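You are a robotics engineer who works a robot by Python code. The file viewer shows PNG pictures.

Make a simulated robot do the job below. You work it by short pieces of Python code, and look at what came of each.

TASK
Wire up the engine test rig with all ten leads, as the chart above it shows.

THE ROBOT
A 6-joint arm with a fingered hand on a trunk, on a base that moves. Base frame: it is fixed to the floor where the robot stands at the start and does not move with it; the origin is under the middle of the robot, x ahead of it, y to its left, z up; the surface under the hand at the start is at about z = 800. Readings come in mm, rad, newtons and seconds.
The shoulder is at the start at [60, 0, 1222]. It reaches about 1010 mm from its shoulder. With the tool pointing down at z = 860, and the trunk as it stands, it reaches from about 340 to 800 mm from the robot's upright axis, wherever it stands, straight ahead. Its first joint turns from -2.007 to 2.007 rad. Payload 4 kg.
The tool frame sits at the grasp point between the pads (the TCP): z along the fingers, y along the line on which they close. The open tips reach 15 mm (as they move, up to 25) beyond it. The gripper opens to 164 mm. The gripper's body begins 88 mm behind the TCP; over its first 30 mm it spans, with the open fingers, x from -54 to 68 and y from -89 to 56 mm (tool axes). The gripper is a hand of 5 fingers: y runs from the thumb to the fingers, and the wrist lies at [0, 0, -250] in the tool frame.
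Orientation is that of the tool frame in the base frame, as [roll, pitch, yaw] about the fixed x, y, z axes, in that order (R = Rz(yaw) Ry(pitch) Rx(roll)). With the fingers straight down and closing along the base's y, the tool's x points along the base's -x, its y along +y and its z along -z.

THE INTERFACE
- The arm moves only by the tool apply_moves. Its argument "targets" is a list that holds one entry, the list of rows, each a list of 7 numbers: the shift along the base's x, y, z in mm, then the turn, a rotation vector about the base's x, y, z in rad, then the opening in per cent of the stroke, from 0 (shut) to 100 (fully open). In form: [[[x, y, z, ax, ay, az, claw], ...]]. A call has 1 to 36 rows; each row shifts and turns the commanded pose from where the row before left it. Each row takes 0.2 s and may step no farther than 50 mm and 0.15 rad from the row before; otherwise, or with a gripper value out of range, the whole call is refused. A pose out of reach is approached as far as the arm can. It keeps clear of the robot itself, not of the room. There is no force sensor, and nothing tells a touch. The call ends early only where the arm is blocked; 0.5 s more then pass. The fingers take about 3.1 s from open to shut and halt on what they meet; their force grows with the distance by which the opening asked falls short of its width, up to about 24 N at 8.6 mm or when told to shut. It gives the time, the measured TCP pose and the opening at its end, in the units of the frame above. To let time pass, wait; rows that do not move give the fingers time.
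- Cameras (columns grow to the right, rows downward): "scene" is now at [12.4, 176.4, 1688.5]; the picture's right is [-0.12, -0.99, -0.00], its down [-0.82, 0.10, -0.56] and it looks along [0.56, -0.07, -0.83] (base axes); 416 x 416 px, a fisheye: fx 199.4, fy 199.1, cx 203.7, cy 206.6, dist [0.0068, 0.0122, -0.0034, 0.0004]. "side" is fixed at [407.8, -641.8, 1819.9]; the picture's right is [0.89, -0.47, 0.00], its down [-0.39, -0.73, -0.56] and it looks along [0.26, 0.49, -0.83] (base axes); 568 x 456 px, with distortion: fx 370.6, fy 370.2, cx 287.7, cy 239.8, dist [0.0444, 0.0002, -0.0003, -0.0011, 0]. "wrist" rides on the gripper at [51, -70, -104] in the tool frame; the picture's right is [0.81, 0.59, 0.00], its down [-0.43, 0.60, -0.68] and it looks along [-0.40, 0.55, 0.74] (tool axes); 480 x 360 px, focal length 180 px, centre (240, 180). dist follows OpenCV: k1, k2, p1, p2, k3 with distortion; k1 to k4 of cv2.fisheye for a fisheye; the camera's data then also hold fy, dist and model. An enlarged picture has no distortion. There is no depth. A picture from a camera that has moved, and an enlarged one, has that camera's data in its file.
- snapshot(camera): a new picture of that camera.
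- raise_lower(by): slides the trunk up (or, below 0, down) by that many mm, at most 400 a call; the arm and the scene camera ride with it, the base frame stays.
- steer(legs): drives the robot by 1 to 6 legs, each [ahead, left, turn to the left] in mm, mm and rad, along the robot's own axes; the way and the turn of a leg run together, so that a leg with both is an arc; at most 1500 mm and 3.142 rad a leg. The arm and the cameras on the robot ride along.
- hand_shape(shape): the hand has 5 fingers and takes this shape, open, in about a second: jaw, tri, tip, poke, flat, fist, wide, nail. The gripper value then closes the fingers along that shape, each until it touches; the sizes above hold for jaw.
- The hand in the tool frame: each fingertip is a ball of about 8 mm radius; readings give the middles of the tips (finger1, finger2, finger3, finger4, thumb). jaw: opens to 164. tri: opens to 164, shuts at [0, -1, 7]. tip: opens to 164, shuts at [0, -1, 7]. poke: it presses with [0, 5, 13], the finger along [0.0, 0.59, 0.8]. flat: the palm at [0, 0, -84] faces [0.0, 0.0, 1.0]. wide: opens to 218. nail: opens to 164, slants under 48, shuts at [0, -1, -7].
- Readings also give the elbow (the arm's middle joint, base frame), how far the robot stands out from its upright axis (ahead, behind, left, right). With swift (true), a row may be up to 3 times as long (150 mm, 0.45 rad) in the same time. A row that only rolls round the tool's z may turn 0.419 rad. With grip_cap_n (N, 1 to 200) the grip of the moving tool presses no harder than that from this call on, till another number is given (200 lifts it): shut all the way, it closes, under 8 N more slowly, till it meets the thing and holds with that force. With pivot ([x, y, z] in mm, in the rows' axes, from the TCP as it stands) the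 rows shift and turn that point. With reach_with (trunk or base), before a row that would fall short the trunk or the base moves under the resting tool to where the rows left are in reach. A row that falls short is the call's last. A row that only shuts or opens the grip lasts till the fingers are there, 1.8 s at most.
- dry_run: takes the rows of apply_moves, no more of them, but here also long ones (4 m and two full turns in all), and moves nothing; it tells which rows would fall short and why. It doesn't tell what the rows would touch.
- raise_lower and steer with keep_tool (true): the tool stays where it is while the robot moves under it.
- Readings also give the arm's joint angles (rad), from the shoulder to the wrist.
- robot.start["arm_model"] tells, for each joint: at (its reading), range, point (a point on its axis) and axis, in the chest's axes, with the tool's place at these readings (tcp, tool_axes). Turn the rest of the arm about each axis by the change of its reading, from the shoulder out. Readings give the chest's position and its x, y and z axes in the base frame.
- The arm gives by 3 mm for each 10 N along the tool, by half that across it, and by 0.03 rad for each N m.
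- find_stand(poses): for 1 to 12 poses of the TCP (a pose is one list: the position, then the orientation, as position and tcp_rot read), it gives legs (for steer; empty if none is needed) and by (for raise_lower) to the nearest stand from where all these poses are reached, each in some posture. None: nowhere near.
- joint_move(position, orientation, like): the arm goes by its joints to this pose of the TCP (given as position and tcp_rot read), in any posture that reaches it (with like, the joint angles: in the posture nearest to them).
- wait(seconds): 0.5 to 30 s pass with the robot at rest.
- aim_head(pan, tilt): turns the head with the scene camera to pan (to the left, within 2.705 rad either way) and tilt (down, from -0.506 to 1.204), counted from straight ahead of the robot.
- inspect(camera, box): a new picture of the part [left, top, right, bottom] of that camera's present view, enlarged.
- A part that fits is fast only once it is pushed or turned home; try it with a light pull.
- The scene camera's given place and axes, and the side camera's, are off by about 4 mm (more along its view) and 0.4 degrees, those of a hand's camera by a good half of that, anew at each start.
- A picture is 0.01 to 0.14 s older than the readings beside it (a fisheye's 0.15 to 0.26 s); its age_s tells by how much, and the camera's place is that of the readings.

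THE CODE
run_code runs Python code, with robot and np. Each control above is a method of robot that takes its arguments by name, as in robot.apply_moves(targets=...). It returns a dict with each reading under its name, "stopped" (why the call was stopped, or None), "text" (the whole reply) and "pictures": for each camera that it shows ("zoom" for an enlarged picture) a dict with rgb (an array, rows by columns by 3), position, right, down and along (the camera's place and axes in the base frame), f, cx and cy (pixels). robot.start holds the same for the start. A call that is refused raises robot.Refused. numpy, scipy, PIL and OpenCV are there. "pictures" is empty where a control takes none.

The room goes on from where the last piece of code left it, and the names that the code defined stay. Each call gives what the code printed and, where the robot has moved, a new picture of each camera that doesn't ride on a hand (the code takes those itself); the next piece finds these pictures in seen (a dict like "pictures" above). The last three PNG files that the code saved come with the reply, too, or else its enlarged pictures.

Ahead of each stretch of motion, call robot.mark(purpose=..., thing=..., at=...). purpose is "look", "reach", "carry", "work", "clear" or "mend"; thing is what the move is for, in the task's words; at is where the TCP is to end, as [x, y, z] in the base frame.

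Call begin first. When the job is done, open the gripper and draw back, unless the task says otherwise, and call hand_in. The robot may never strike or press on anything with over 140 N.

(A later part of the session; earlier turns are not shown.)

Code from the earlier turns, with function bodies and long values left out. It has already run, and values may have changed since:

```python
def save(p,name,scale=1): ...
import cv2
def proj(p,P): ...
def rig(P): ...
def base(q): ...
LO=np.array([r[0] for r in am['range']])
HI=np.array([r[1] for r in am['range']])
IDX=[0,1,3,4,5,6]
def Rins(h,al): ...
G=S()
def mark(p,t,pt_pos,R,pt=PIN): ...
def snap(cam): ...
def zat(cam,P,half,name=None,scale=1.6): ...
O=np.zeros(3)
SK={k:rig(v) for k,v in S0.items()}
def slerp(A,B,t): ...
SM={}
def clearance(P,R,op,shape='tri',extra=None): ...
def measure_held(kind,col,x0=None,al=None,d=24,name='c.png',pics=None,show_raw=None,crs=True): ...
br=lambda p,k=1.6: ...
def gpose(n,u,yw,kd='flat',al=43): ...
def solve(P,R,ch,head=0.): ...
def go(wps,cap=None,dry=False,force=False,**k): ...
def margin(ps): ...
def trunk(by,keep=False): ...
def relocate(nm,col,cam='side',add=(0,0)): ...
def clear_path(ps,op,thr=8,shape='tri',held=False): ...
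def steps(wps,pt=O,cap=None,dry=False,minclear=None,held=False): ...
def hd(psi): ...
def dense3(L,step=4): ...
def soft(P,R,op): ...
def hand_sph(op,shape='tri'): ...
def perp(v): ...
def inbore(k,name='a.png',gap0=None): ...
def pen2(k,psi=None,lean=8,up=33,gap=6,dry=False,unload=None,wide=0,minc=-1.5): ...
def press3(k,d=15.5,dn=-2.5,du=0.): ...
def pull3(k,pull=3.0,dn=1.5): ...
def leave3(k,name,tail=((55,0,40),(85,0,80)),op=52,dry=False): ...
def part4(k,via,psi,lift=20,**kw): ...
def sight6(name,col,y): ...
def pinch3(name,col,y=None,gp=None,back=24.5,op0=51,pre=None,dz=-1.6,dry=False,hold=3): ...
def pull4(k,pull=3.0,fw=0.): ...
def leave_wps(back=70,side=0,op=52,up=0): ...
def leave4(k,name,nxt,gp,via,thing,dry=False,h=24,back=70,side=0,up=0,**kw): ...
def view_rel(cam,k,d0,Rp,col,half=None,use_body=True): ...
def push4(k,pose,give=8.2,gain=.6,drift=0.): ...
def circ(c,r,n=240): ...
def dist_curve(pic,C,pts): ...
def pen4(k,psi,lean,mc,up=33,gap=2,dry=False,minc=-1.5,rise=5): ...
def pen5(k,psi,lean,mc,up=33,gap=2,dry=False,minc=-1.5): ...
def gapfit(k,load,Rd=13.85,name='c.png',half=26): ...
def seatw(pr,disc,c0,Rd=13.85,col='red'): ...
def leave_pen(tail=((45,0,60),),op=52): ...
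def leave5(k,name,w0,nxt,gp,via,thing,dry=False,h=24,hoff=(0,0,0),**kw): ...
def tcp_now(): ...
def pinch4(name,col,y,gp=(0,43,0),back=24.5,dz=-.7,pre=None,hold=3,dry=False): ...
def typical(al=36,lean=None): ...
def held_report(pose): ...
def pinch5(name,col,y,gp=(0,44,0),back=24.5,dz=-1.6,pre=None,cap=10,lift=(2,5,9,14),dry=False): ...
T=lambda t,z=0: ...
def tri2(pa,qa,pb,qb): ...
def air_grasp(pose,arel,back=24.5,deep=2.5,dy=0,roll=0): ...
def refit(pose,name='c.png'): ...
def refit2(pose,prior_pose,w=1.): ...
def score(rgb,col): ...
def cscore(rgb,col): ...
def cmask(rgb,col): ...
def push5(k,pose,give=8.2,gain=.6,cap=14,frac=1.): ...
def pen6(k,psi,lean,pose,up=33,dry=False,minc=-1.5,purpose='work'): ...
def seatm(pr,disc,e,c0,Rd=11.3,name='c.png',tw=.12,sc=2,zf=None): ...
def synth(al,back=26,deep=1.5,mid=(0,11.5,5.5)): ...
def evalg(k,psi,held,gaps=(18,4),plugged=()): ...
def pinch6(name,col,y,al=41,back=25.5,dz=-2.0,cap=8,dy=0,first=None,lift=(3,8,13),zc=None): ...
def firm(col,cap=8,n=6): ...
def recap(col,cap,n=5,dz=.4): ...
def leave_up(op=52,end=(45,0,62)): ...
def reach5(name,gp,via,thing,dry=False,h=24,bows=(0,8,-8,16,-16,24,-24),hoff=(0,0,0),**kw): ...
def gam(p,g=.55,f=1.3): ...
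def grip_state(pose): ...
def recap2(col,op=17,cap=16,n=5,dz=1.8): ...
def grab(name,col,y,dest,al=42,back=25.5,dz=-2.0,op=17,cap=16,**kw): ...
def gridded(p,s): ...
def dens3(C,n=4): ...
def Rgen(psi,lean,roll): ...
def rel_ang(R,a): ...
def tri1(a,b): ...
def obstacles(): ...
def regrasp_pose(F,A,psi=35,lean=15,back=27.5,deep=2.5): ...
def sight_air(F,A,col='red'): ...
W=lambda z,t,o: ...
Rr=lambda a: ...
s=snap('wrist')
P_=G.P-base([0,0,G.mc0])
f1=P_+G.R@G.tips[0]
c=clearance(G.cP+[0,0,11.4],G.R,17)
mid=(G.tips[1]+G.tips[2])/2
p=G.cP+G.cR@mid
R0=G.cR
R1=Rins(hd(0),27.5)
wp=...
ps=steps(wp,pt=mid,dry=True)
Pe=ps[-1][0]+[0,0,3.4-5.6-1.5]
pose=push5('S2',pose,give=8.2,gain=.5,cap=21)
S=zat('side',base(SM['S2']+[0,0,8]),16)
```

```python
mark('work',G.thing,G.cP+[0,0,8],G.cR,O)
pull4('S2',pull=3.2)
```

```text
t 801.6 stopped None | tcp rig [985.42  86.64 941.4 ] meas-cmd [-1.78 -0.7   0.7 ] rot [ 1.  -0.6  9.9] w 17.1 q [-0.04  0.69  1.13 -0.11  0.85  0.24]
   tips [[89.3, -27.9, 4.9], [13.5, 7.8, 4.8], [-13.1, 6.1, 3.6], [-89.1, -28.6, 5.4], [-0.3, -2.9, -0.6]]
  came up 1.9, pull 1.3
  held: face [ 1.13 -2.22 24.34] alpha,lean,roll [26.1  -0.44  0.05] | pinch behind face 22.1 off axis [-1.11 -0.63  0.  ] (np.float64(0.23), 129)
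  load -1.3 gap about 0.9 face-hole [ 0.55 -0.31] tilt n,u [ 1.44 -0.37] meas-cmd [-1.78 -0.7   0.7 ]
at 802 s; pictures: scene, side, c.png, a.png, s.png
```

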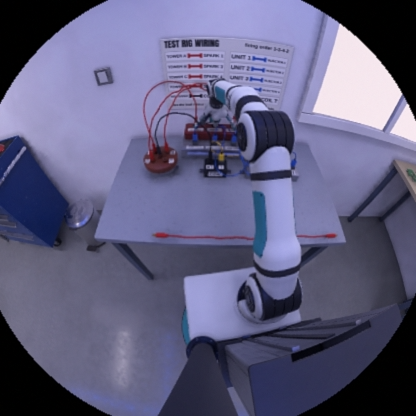

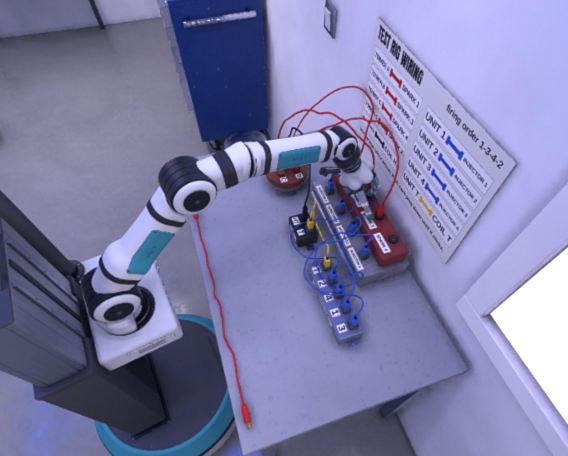

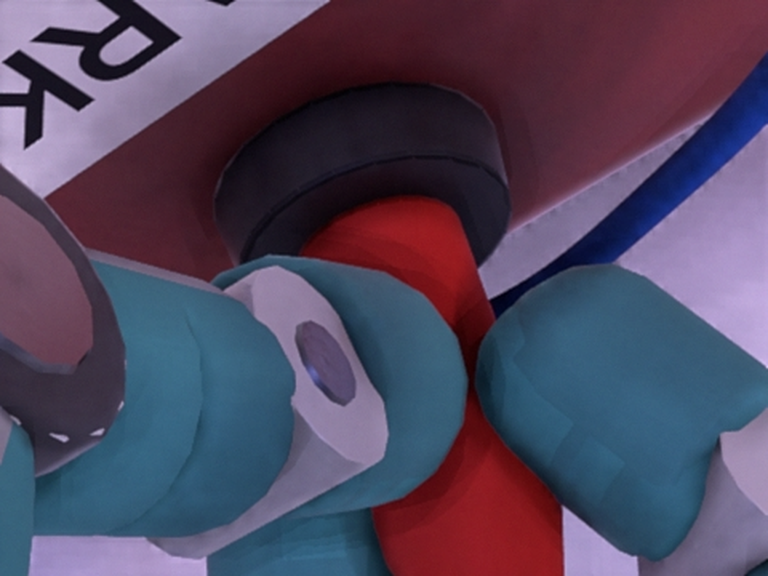

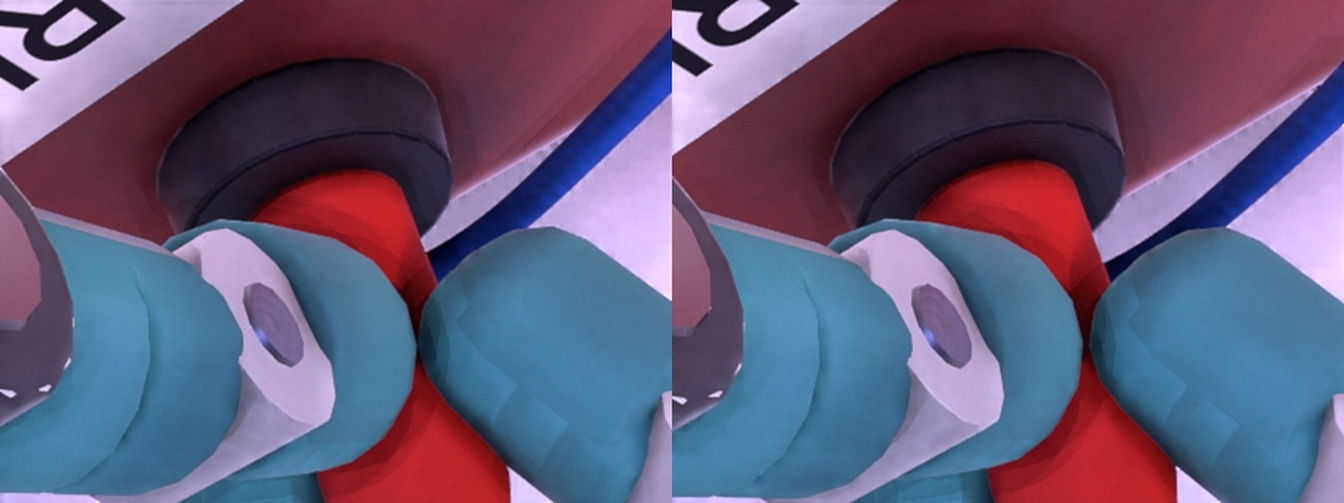

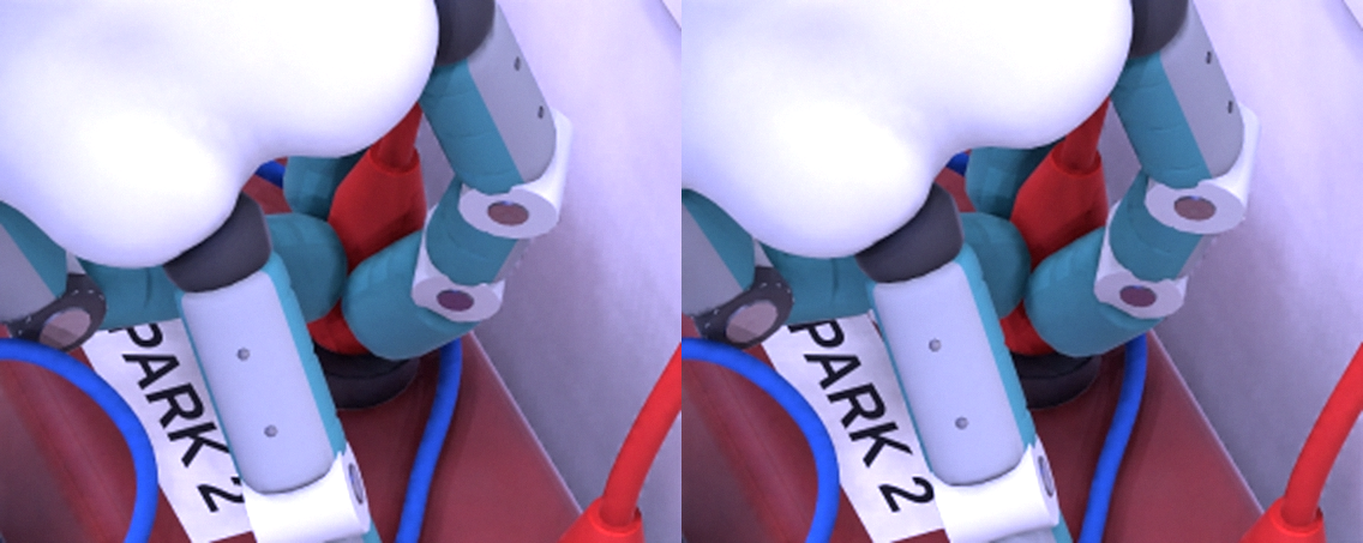

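```python
G.plugged['S2']='r3R'
print(LO.round(2),HI.round(2))
for dz in (200,230,260,300):
    for al in (42,):
        P,R=gpose(453.5,300,np.radians(90),'round',al)
        for up in (0,25,60):
            m,q=solve(P+[0,0,up],R,G.chest+[0,0,dz]); print(dz,al,up,round(m,2),q[IDX].round(2))
w0=leave_up(end=(32,0,72))
w0[4]=(w0[4][0]+base([8,0,4]),)+w0[4][1:]
for P,R,o in w0:
    c=clearance(P,R,max(o,14)); print(o,rig(P),['%s-%s %.0f'%(*a,b) for a,b in sorted(c.items(),key=lambda a:a[1])[:5] if b<6],soft(P,R,o))
print([k for k in robot.start.keys()]); print(robot.start['text'][-900:])
```

```text
[-1.95 -0.31  0.    0.03 -2.86 -1.41 -3.  ] [1.95 2.71 0.   2.57 2.86 1.41 3.  ]
200 42 0 0.09 [-0.42  0.77  2.48  2.22  0.9  -0.11]
200 42 25 0.05 [-0.42  0.67  2.51  2.18  0.86 -0.05]
200 42 60 0.0 [-0.42  0.54  2.56  2.11  0.82  0.05]
230 42 0 0.14 [-0.42  0.88  2.42  2.25  0.93 -0.17]
230 42 25 0.1 [-0.42  0.79  2.47  2.22  0.9  -0.12]
230 42 60 0.04 [-0.42  0.66  2.52  2.17  0.86 -0.04]
260 42 0 0.2 [-0.42  0.98  2.37  2.28  0.96 -0.21]
260 42 25 0.15 [-0.42  0.89  2.42  2.26  0.94 -0.17]
260 42 60 0.09 [-0.42  0.77  2.48  2.22  0.9  -0.11]
300 42 0 0.28 [-0.42  1.11  2.28  2.3   0.99 -0.25]
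300 42 25 0.23 [-0.42  1.03  2.34  2.29  0.97 -0.23]
300 42 60 0.16 [-0.42  0.91  2.41  2.26  0.94 -0.18]
14 [987.2   87.34 940.16] ['f2-plugS2 -5', 'th-plugS2 -2', 'f2-bootS2 -2', 'f3-plugS2 0', 'th-bootS2 1'] {'f1-b4': -9, 'f2-b4': 3}
23 [986.2   87.34 942.66] ['f2-plugS2 -4', 'f2-bootS2 -1', 'f3-plugS2 -0', 'f3-bootS2 3'] {'f1-b4': -3, 'f2-b4': 0}
32 [983.2   87.34 949.66] ['f2-plugS2 -2', 'f2-bootS2 1', 'f3-plugS2 2', 'f3-bootS2 6'] {'f1-b4': 1, 'f2-b4': 6}
42 [976.2   87.34 961.66] ['f2-bootS2 2'] {}
52 [970.2   87.34 984.66] [] {}
52 [ 955.2    87.34 1011.66] [] {}
['stopped', 'text', 't', 'position', 'tcp_rot', 'gripper_width', 'shape', 'fingertips', 'joint angles', 'elbow', 'trunk travel left (down, up)', 'robot x, y, heading', 'stands out', 'chest position', 'chest axes', 'head pan, tilt', 'pictures', 'arm_model']
t: 0.0
position: [363.5, -324.7, 1107.5]
tcp_rot: [3.141, 0.001, 3.141]
gripper_width: 164.1
shape: jaw
fingertips: [[85.5, -28.3, 7.4], [52.9, 73.6, 7.1], [-53.7, 73.0, 6.9], [-84.5, -27.4, 7.0], [-0.7, -90.1, 6.7]]
joint angles: [0.822, 0.157, 0.0, 2.044, 0.0, 0.942, -2.391]
elbow: [125.8, -67.3, 1564.0]
trunk travel left (down, up): [-750.0, 240.0]
robot x, y, heading: [1.7, 0.4, 0.006]
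stands out: [459.0, 308.0, 308.0, 424.0]
chest position: [1.3, -0.3, 1223.3]
chest axes: [[1.0, 0.0, -0.0006], [0.0, 1.0, 0.0002], [0.0006, -0.0002, 1.0]]
head pan, tilt: [-0.124, 0.974]
at 802 s; pictures: none, as the robot has not moved
```

```python
mark('clear',G.thing,w0[-1][0]+[0,0,0],w0[-1][1],O)
go(w0,pt=O,omax=11.5,cap=200)
s=snap('wrist'); save(br(s,1.3),'w.png',2)
ims=[]
for k in ('S1','S2','S3'):
    S=zat('side',base(SM[k]+[0,0,2]),14); c=proj(S,base(SM[k])); im=cv2.getRectSubPix(gam(S),(220,220),(float(c[0]),float(c[1]))); ims.append(cv2.resize(im,None,fx=2.2,fy=2.2,interpolation=cv2.INTER_CUBIC))
save(np.hstack(ims),'a.png')
S=robot.inspect(camera='side',box=[255,60,435,240])['pictures']['zoom']; save(br(S,1.2),'s.png',1.8)
```

```text
t 803.6 stopped None | tcp rig [ 951.19   86.77 1013.  ] meas-cmd [-4.01 -0.57  1.34] rot [-2.   5.4 10.9] w 51.6 q [-0.06  0.56  1.16 -0.11  0.96  0.24]
   tips [[112.1, -37.2, -11.4], [20.4, 27.8, 6.4], [-20.3, 27.1, 6.6], [-111.8, -35.9, -11.4], [0.8, -33.9, 5.6]]
at 804 s; pictures: scene, side, w.png, a.png, s.png
```

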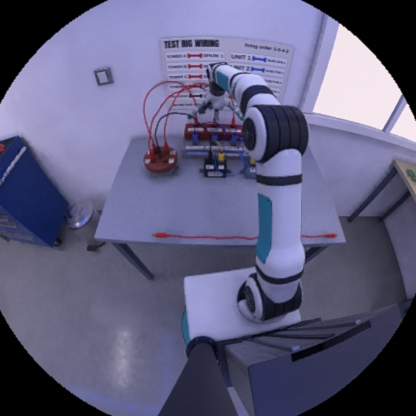

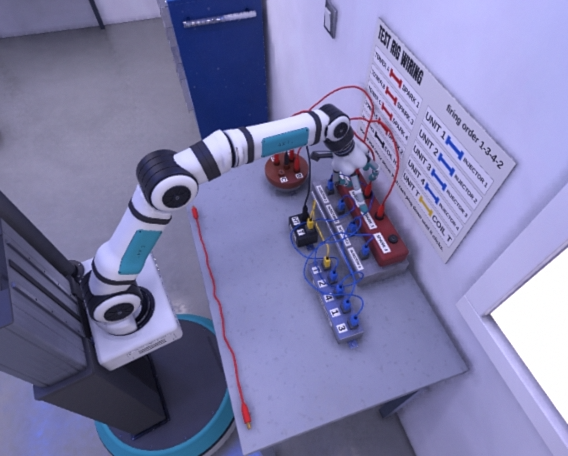

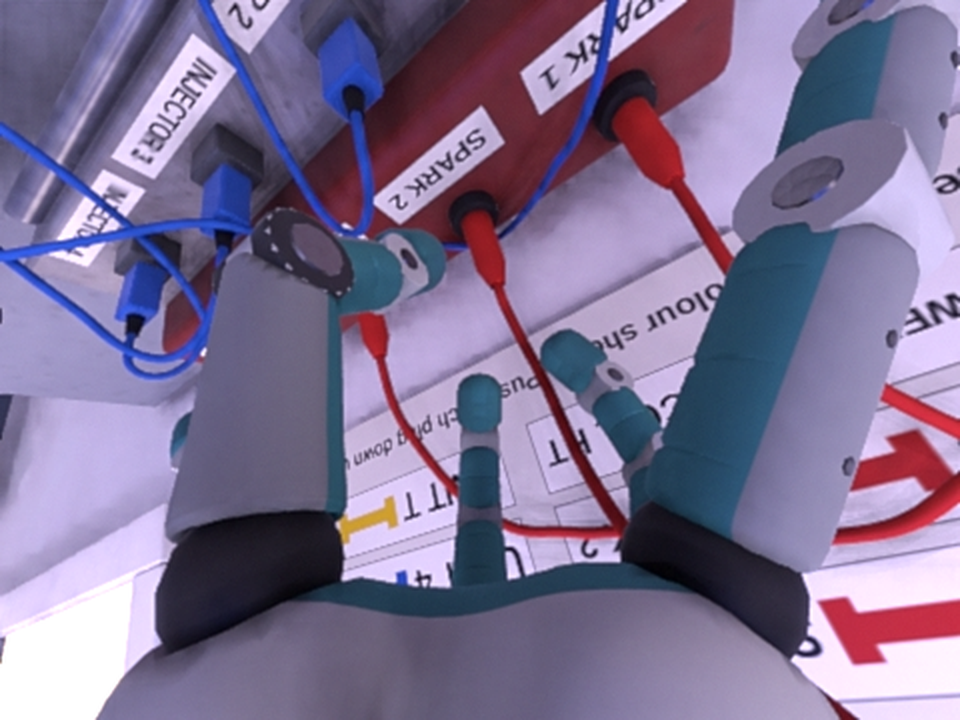

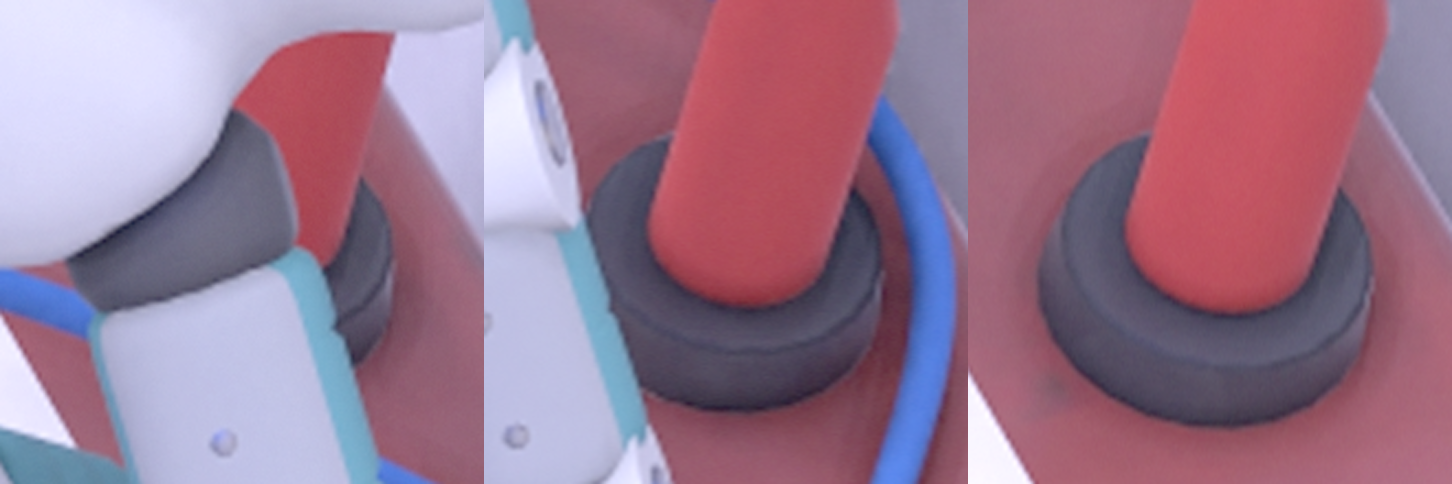

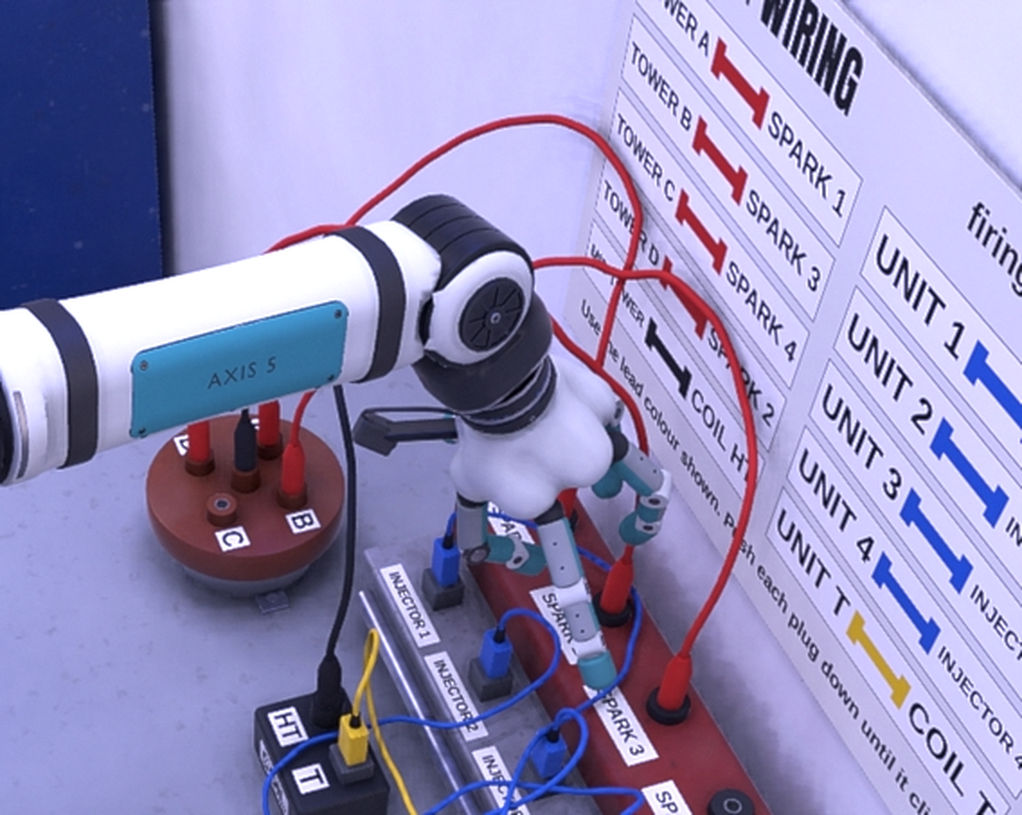

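```python
p1=robot.inspect(camera='side',box=[255,70,425,230])['pictures']['zoom']; p2=robot.inspect(camera='scene',box=[135,60,245,170])['pictures']['zoom']
save(gridded(p1,2),'s.png'); save(gridded(p2,2),'w.png')
nm,C_,rad=hand_sph(52); Q=rig(C_@G.R.T+G.P); nm=np.array(nm)
for f in ('f1','f2','f3'): print(f,Q[nm==f][[0,4,7,10]].round(0).tolist())
```

```text
f1 [[897.0, 126.0, 1090.0], [904.0, 162.0, 1049.0], [909.0, 182.0, 1024.0], [913.0, 199.0, 1005.0]]
f2 [[939.0, 112.0, 1111.0], [975.0, 123.0, 1073.0], [981.0, 116.0, 1041.0], [979.0, 107.0, 1019.0]]
f3 [[939.0, 62.0, 1111.0], [976.0, 51.0, 1073.0], [981.0, 59.0, 1041.0], [979.0, 67.0, 1019.0]]
at 804 s; pictures: s.png, w.png
```

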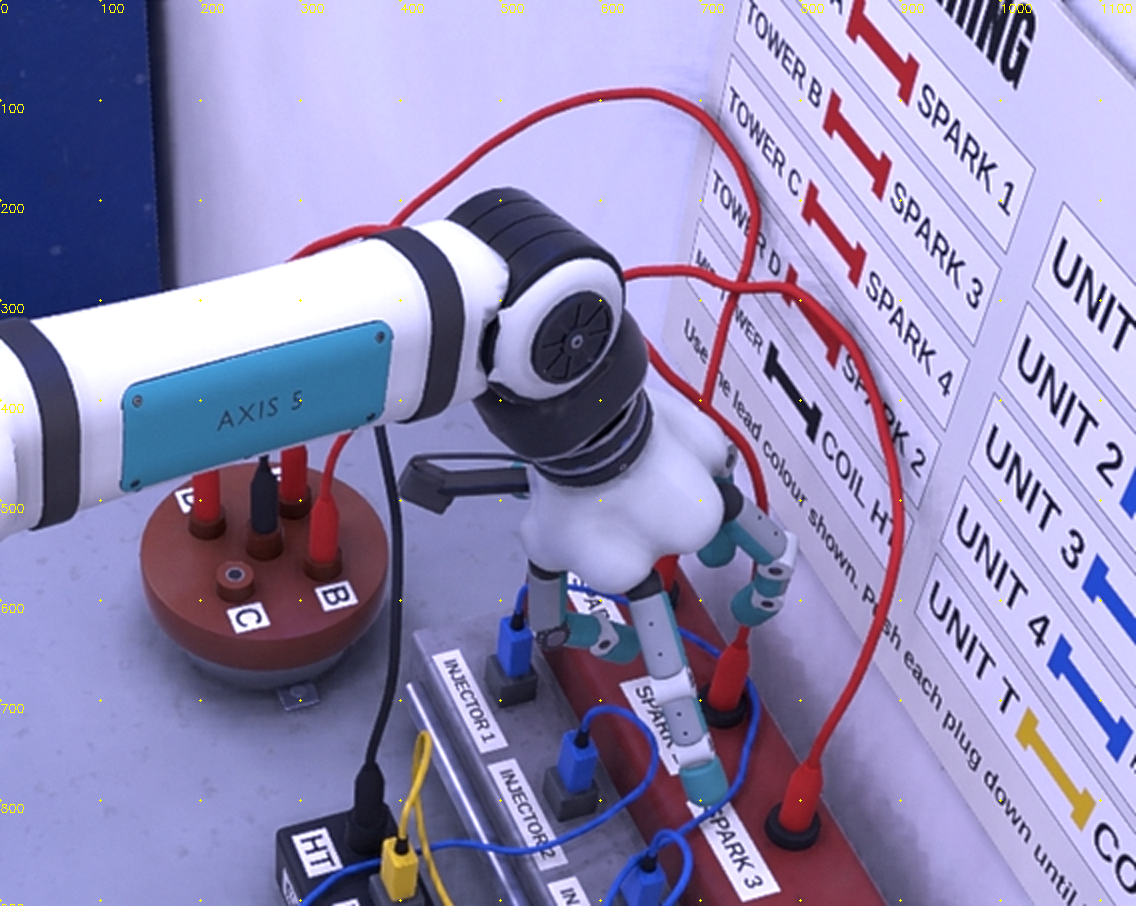

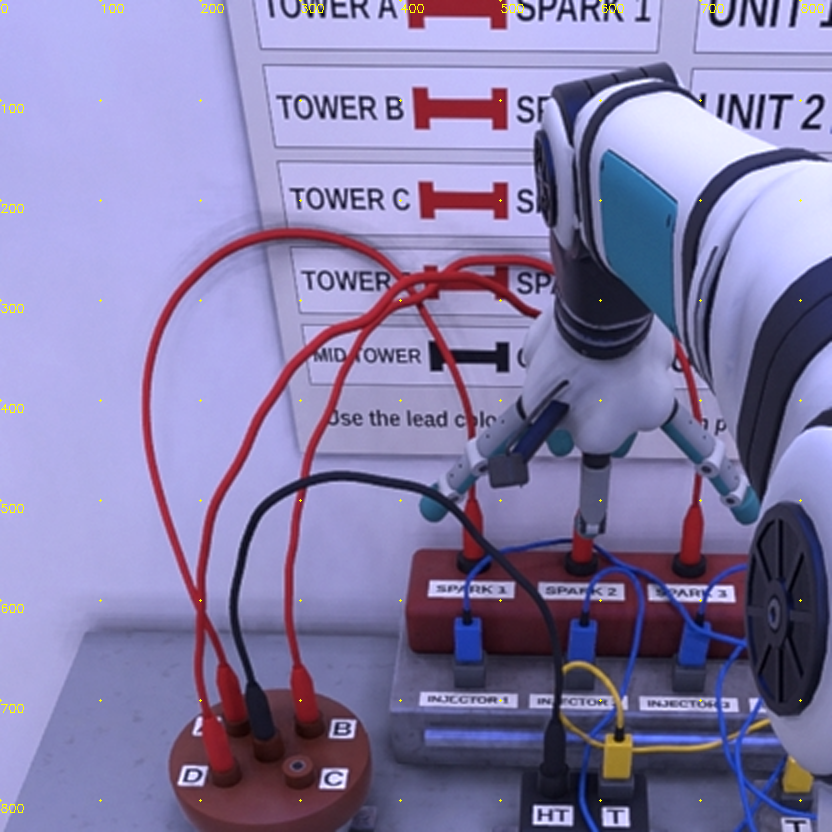

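```python
p=G.cP; R=G.cR; wp=[(p+base([-35,-25,6]),R,52),(p+base([-110,-60,45]),R,52)]
ps=go(wp,pt=O,dry=True); print(clear_path(ps,52,thr=15),[soft(P,R_,52) for P,R_ in ps])
mark('clear',G.thing,wp[-1][0],R,O); go(wp,pt=O)
G.thing='red lead for TOWER C - SPARK 4'; mark('reach',G.thing,base([456,285,825]),R,O)
trunk(260,keep=True)
y=relocate('r4L','red',add=(2.6,1))
S=robot.inspect(camera='side',box=[255,60,435,240])['pictures']['zoom']; save(br(S,1.2),'s.png',1.8)
```

```text
rows 5 q end [ 0.01  0.2   1.57 -0.08  0.9   0.18] min|J6| 0.88 max step 0.14
99 [{}, {}, {}, {}, {}]
t 805.4 stopped None | tcp rig [ 841.67   27.08 1058.  ] meas-cmd [-3.52 -0.26  1.34] rot [-2.   5.4 10.9] w 51.9 q [ 0.01  0.18  1.58 -0.07  0.91  0.16]
   tips [[112.1, -37.2, -11.4], [20.4, 27.8, 6.4], [-20.3, 27.1, 6.6], [-111.8, -35.9, -11.4], [0.8, -33.9, 5.6]]
t 809.6 stopped None | tcp rig [ 841.68   27.69 1057.4 ] meas-cmd [-3.51  0.35  0.74] rot [-2.   5.4 10.9] w 51.9 q [ 0.01  0.46  1.89 -0.18  0.33  0.29]
   tips [[112.1, -37.2, -11.4], [20.4, 27.8, 6.4], [-20.3, 27.1, 6.6], [-111.8, -35.9, -11.4], [0.8, -33.9, 5.6]]
  chest [ 166.6   -53.98 1235.6 ]
  plug [453.51 299.58 809.1 ] yaw deg 90.0 res 0.1 n 63
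at 810 s; pictures: scene, side, c.png, s.png
```

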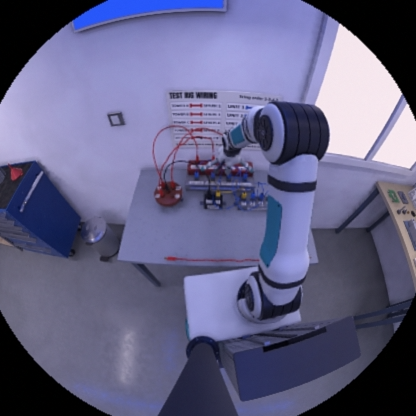

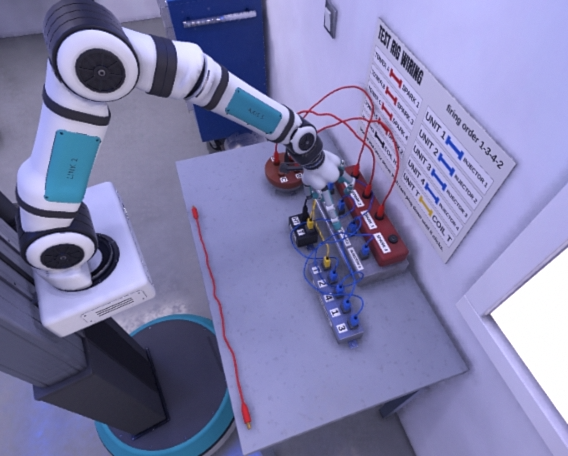

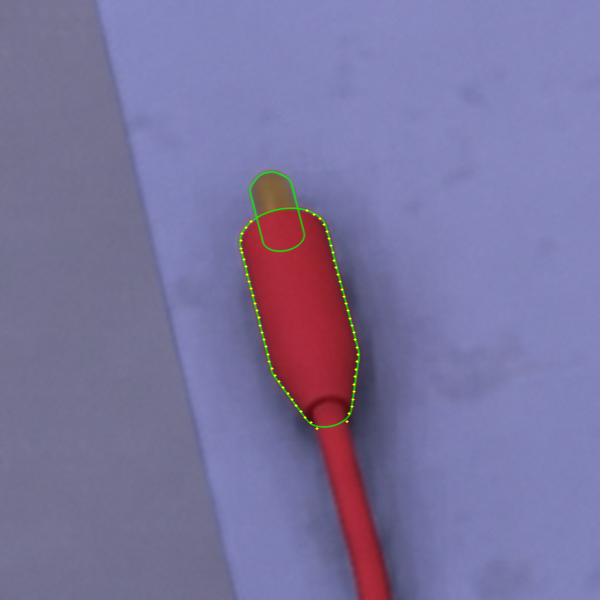

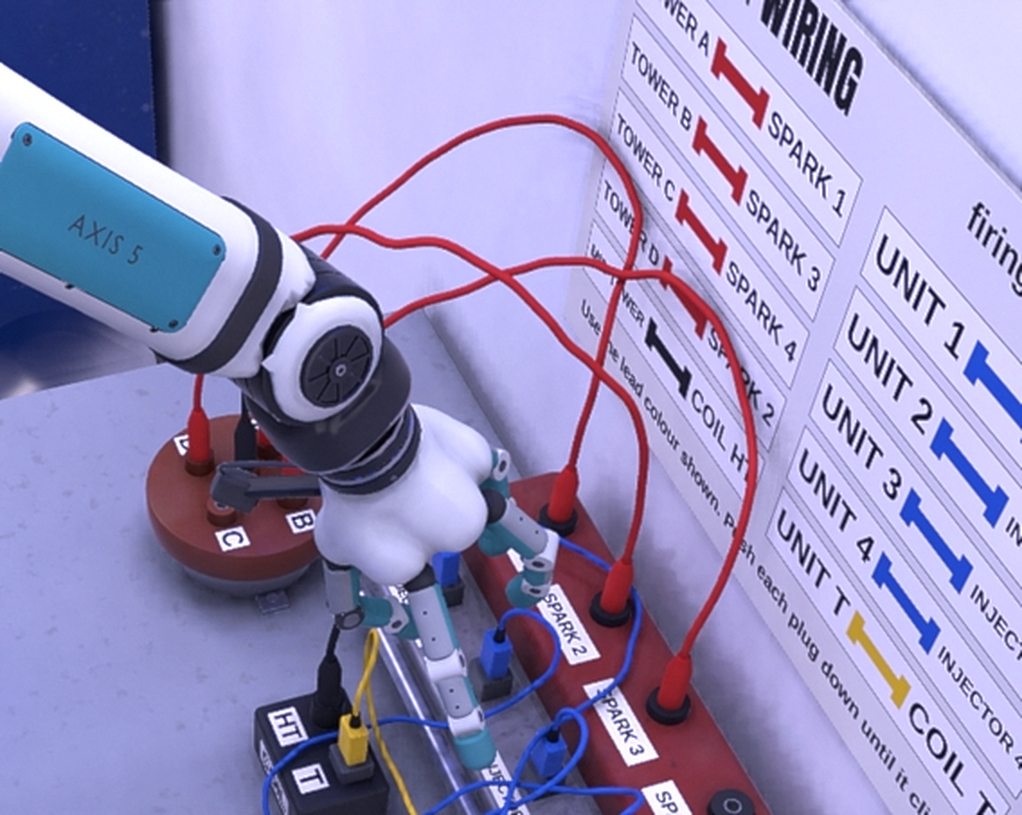

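```python
via=[((740,50,1060),.15),((590,170,975),.6),((480,268,885),.95)]
ps,qs=reach5('r4L',(0,42,0),via,G.thing,dry=True,wmax=.105)
print(np.round(qs,2))
print([ (k,v) for k,v in G.lying.items()])
```

```text
rows 21 q end [-0.42  0.88  2.41  2.24  0.93 -0.16] min|J6| 0.34 max step 0.17
  bow 0 margin [0.13 0.34 0.17] soft []
  not run
[[ 0.01  0.43  1.92 -0.17  0.34  0.33]
 [-0.01  0.37  2.   -0.11  0.36  0.36]
 [-0.02  0.31  2.08 -0.04  0.39  0.39]
 [-0.03  0.27  2.12  0.04  0.43  0.42]
 [-0.05  0.25  2.15  0.12  0.46  0.45]
 [-0.06  0.24  2.18  0.2   0.48  0.47]
 [-0.08  0.25  2.2   0.29  0.49  0.49]
 [-0.09  0.26  2.22  0.39  0.49  0.5 ]
 [-0.1   0.28  2.24  0.5   0.49  0.49]
 [-0.12  0.31  2.26  0.62  0.49  0.46]
 [-0.13  0.34  2.28  0.76  0.49  0.42]
 [-0.15  0.37  2.31  0.92  0.49  0.37]
 [-0.16  0.4   2.33  1.08  0.5   0.3 ]
 [-0.18  0.44  2.36  1.25  0.52  0.22]
 [-0.2   0.48  2.38  1.42  0.54  0.14]
 [-0.22  0.53  2.4   1.59  0.59  0.06]
 [-0.25  0.59  2.42  1.76  0.64 -0.01]
 [-0.28  0.67  2.43  1.93  0.72 -0.07]
 [-0.33  0.76  2.43  2.08  0.81 -0.12]
 [-0.39  0.84  2.42  2.19  0.89 -0.15]
 [-0.42  0.88  2.41  2.24  0.93 -0.16]]
[('r4L', (np.float64(456.1091899381899), np.float64(300.58023014391387), np.float64(1.5710212759558762), 'round')), ('r4R', (np.float64(453.3495153646329), np.float64(-409.8920052030641), np.float64(-1.5712930318095217), 'round'))]
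at 810 s; pictures: none, as the robot has not moved
```

```python
reach5('r4L',(0,42,0),via,G.thing,wmax=.105)
n,u,yw,_=G.lying['r4L']; y,pitch=sight6('r4L','red',np.array([n,u,808.5,yw])); G.y=y
s=snap('wrist'); save(br(s,1.2),'w.png',2)
p1=robot.inspect(camera='side',box=[255,70,425,230])['pictures']['zoom']; save(gridded(p1,2),'s.png')
```

```text
rows 21 q end [-0.42  0.88  2.41  2.24  0.93 -0.16] min|J6| 0.34 max step 0.17
  bow 0 margin [0.13 0.34 0.17] soft []
  rows 21 q end [-0.42  0.88  2.41  2.24  0.93 -0.16] min|J6| 0.34 max step 0.17
t 814.2 stopped None | tcp rig [452.18 289.01 856.3 ] meas-cmd [-3.94 -0.   -0.52] rot [ 0.8 -4.   1.4] w 52.4 q [-0.42  0.89  2.42  2.26  0.94 -0.17]
   tips [[112.6, -35.5, -11.0], [20.4, 27.8, 6.4], [-20.3, 27.1, 6.6], [-111.8, -35.9, -11.4], [0.8, -33.9, 5.6]]
  face [458.69 298.63 816.68] yaw 86.4 pitch 8.8 axis height at the pinch 812.8 (np.float64(0.2), 50)
at 814 s; pictures: scene, side, c.png, w.png, s.png
```

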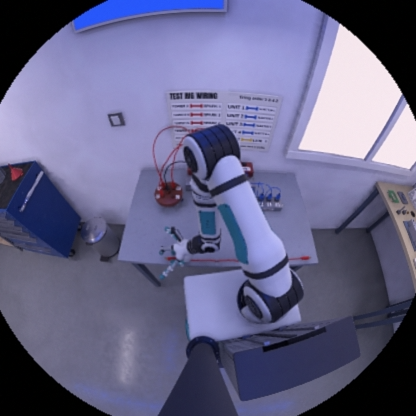

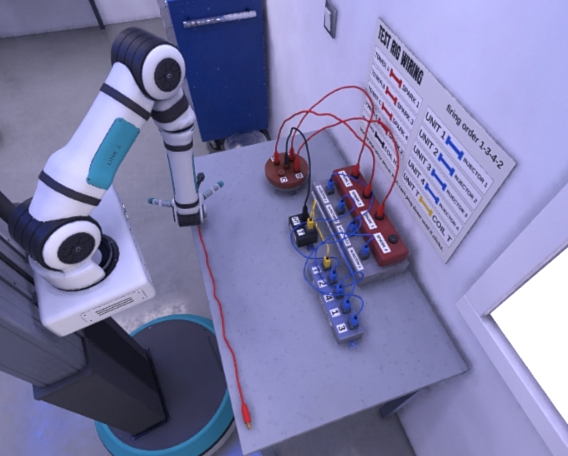

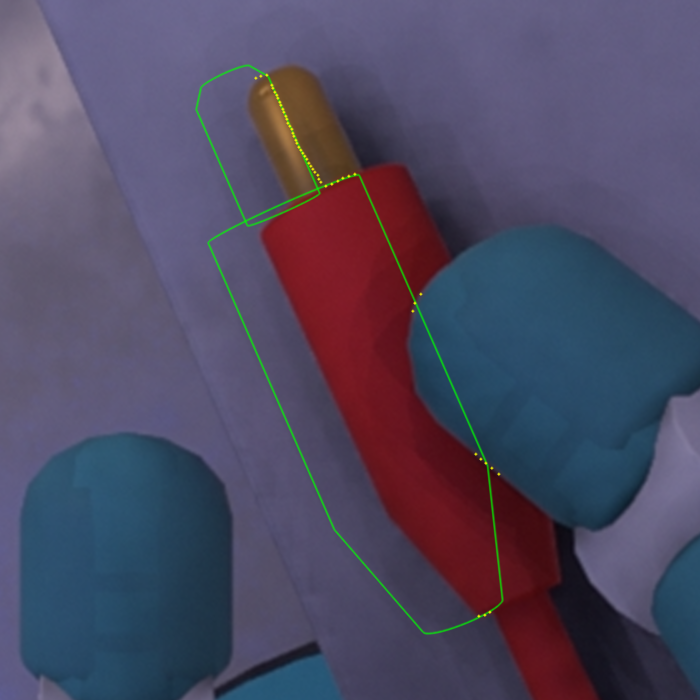

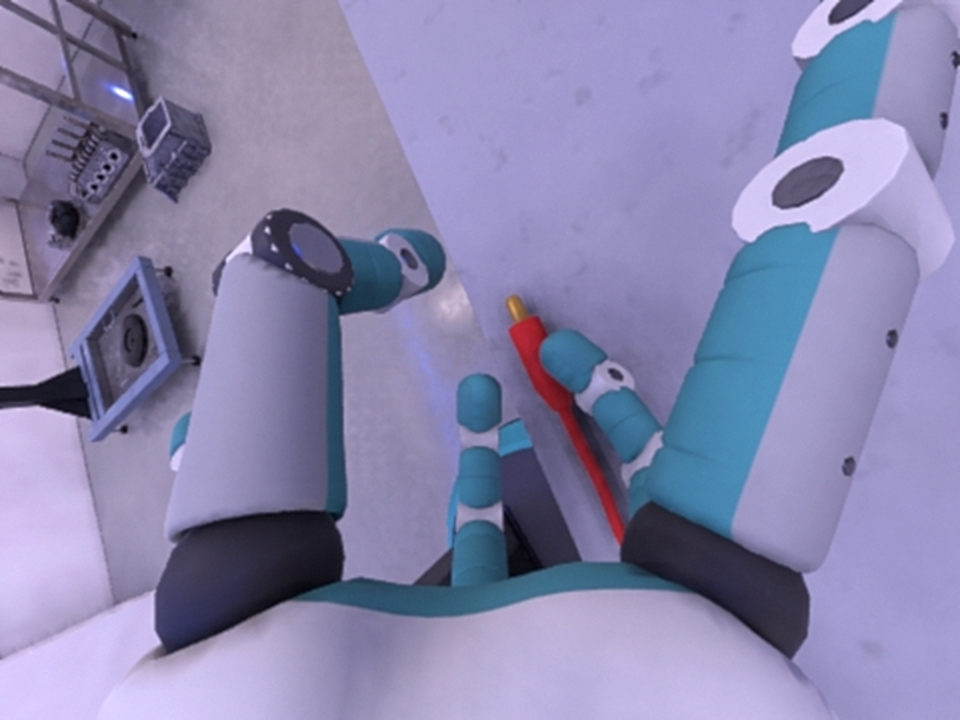

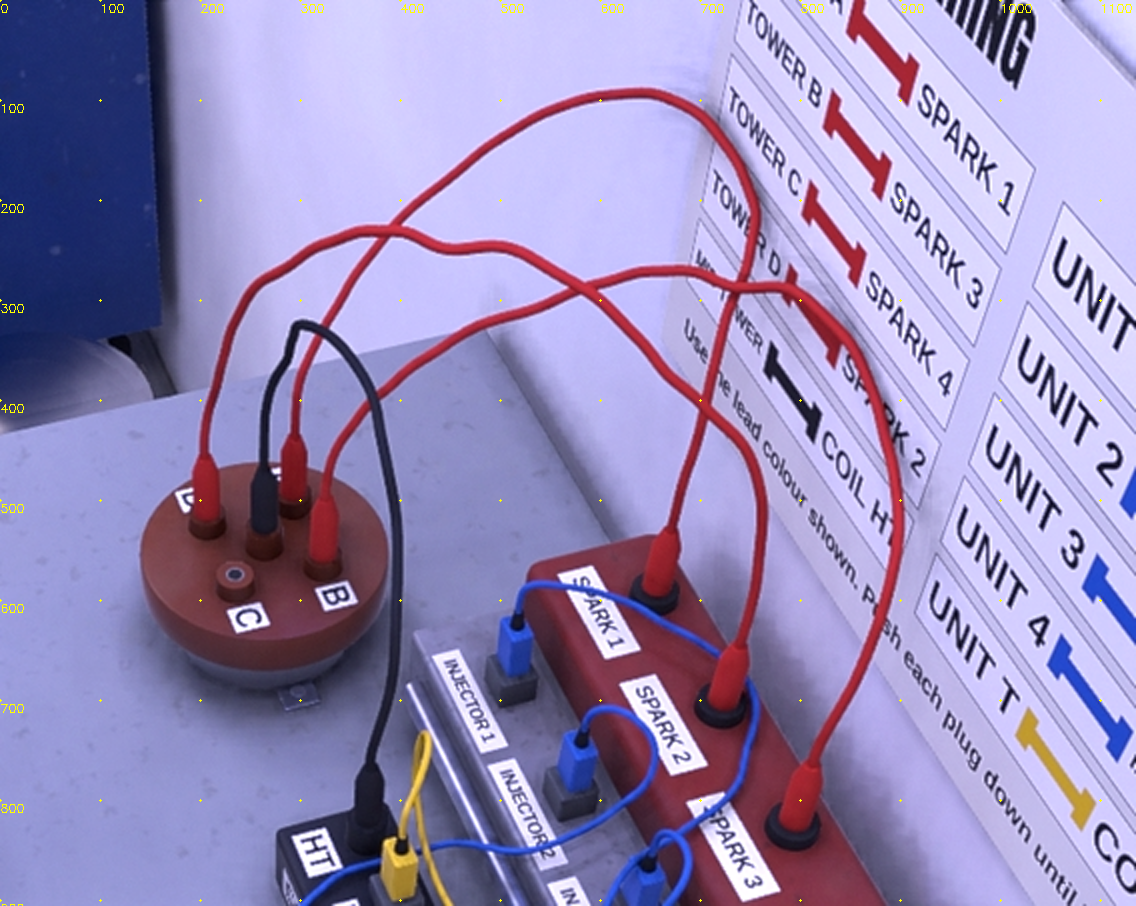

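```python
y,pitch=sight6('r4L','red',np.array([n+6,u+1,809.5,yw])); y,pitch=sight6('r4L','red',y); G.y=y
```

```text
face [461.9  298.35 810.04] yaw 90.0 pitch 0.4 axis height at the pinch 809.8 (np.float64(0.12), 200)
  face [461.89 298.34 810.05] yaw 90.0 pitch 0.3 axis height at the pinch 809.9 (np.float64(0.14), 199)
at 814 s; pictures: c.png
```

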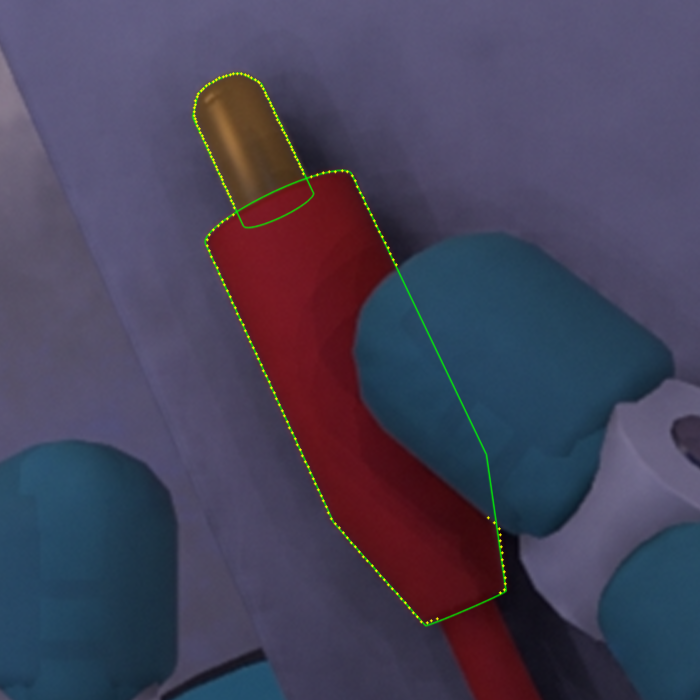

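```python
pose=pinch6('r4L','red',y,al=41,back=26,dz=-2.4,cap=8,lift=(3,8))
print(grip_state(pose))
```

```text
near: {'f3-table': (-1.6, 4), 'f2-table': (-1.6, 4)}
t 821.6 stopped None | tcp rig [457.68 279.04 836.9 ] meas-cmd [-4.22 -0.76  2.  ] rot [-0.6 -1.   0.1] w 34.6 q [-0.37  0.97  2.38  2.23  0.97 -0.22]
   tips [[97.4, -31.3, 1.8], [13.5, 15.4, 3.5], [-14.1, 15.4, 4.9], [-89.5, -28.2, 5.2], [0.1, -19.1, 2.7]]
  held: face [ 1.39 -4.07 23.6 ] alpha,lean,roll [44.73  1.53  0.25] | pinch behind face 27.5 off axis [-0.96  0.18 -0.  ] (np.float64(0.1), 239)
  face [463.29 300.27 822.47] tips in plug [array([ 12.9,  -0.4, -27.6]), array([-14.8,   0.7, -27.4]), array([ -1.3, -25.4,  -4.3])]
(np.float64(27.519009558863072), np.float64(-0.9559969757081844), np.float64(0.1790278562406113), np.float64(23.217813283020533))
at 822 s; pictures: scene, side, a.png, c.png
```

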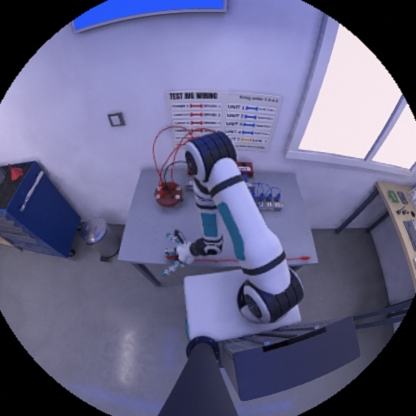

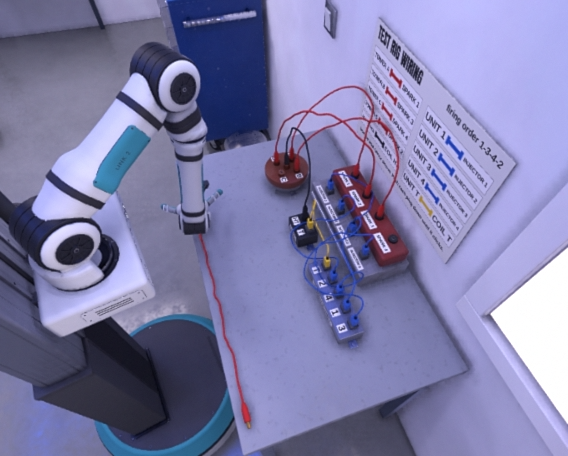

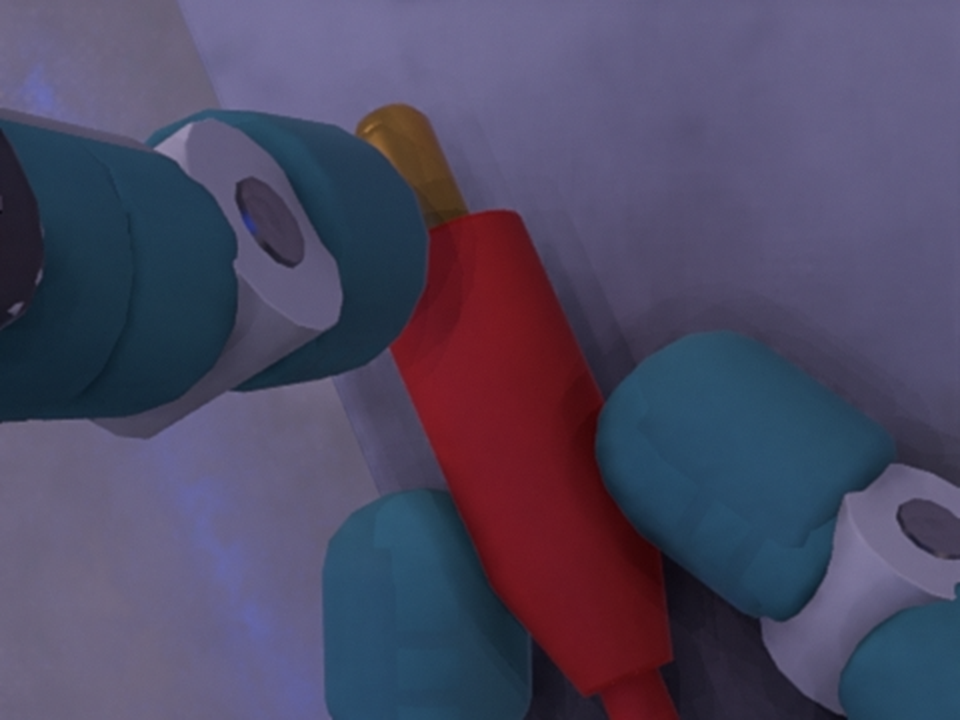

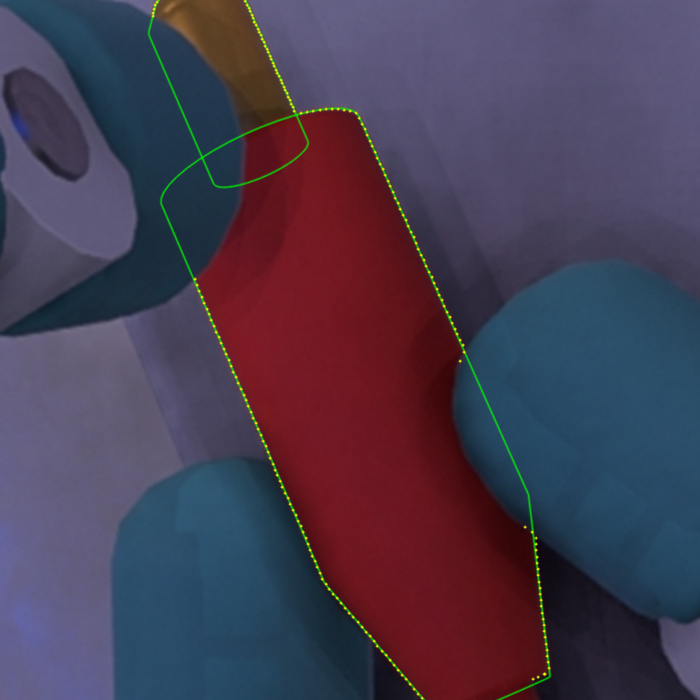

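```python
p=G.cP; R=G.cR; mark('carry',G.thing,base(SK['C'])+[0,0,25],R,O)
steps([(p+base(d),R,3) for d in [(5,0,3),(16,0,6),(29,0,9),(40,0,12),(46,0,14),(48,0,15)]],pt=O,cap=13)
pose=measure_held('round','red',x0=G.hx,show_raw='a.png'); held_report(pose)
p2=robot.inspect(camera='scene',box=[140,105,250,205])['pictures']['zoom']; save(gridded(p2,2),'w.png')
```

```text
t 823.5 stopped None | tcp rig [506.65 279.79 850.5 ] meas-cmd [-3.25 -0.    0.6 ] rot [-0.6 -1.   0.1] w 30.2 q [-0.3   0.91  2.3   2.08  0.89 -0.09]
   tips [[97.4, -31.3, 1.8], [14.6, 10.9, 3.2], [-14.0, 10.5, 2.4], [-89.5, -28.2, 5.2], [-0.4, -12.2, 0.1]]
  held: face [ 1.22 -9.73 21.6 ] alpha,lean,roll [48.63  1.22 -0.17] | pinch behind face 27.8 off axis [-0.32 -0.61  0.  ] (np.float64(0.12), 253)
  face [511.1  302.48 843.06] tips in plug [array([ 14. ,  -0.1, -27.4]), array([-14.6,  -1.1, -28.2]), array([ -1.3, -17.8, -12.4])]
at 824 s; pictures: scene, side, a.png, c.png, w.png
```

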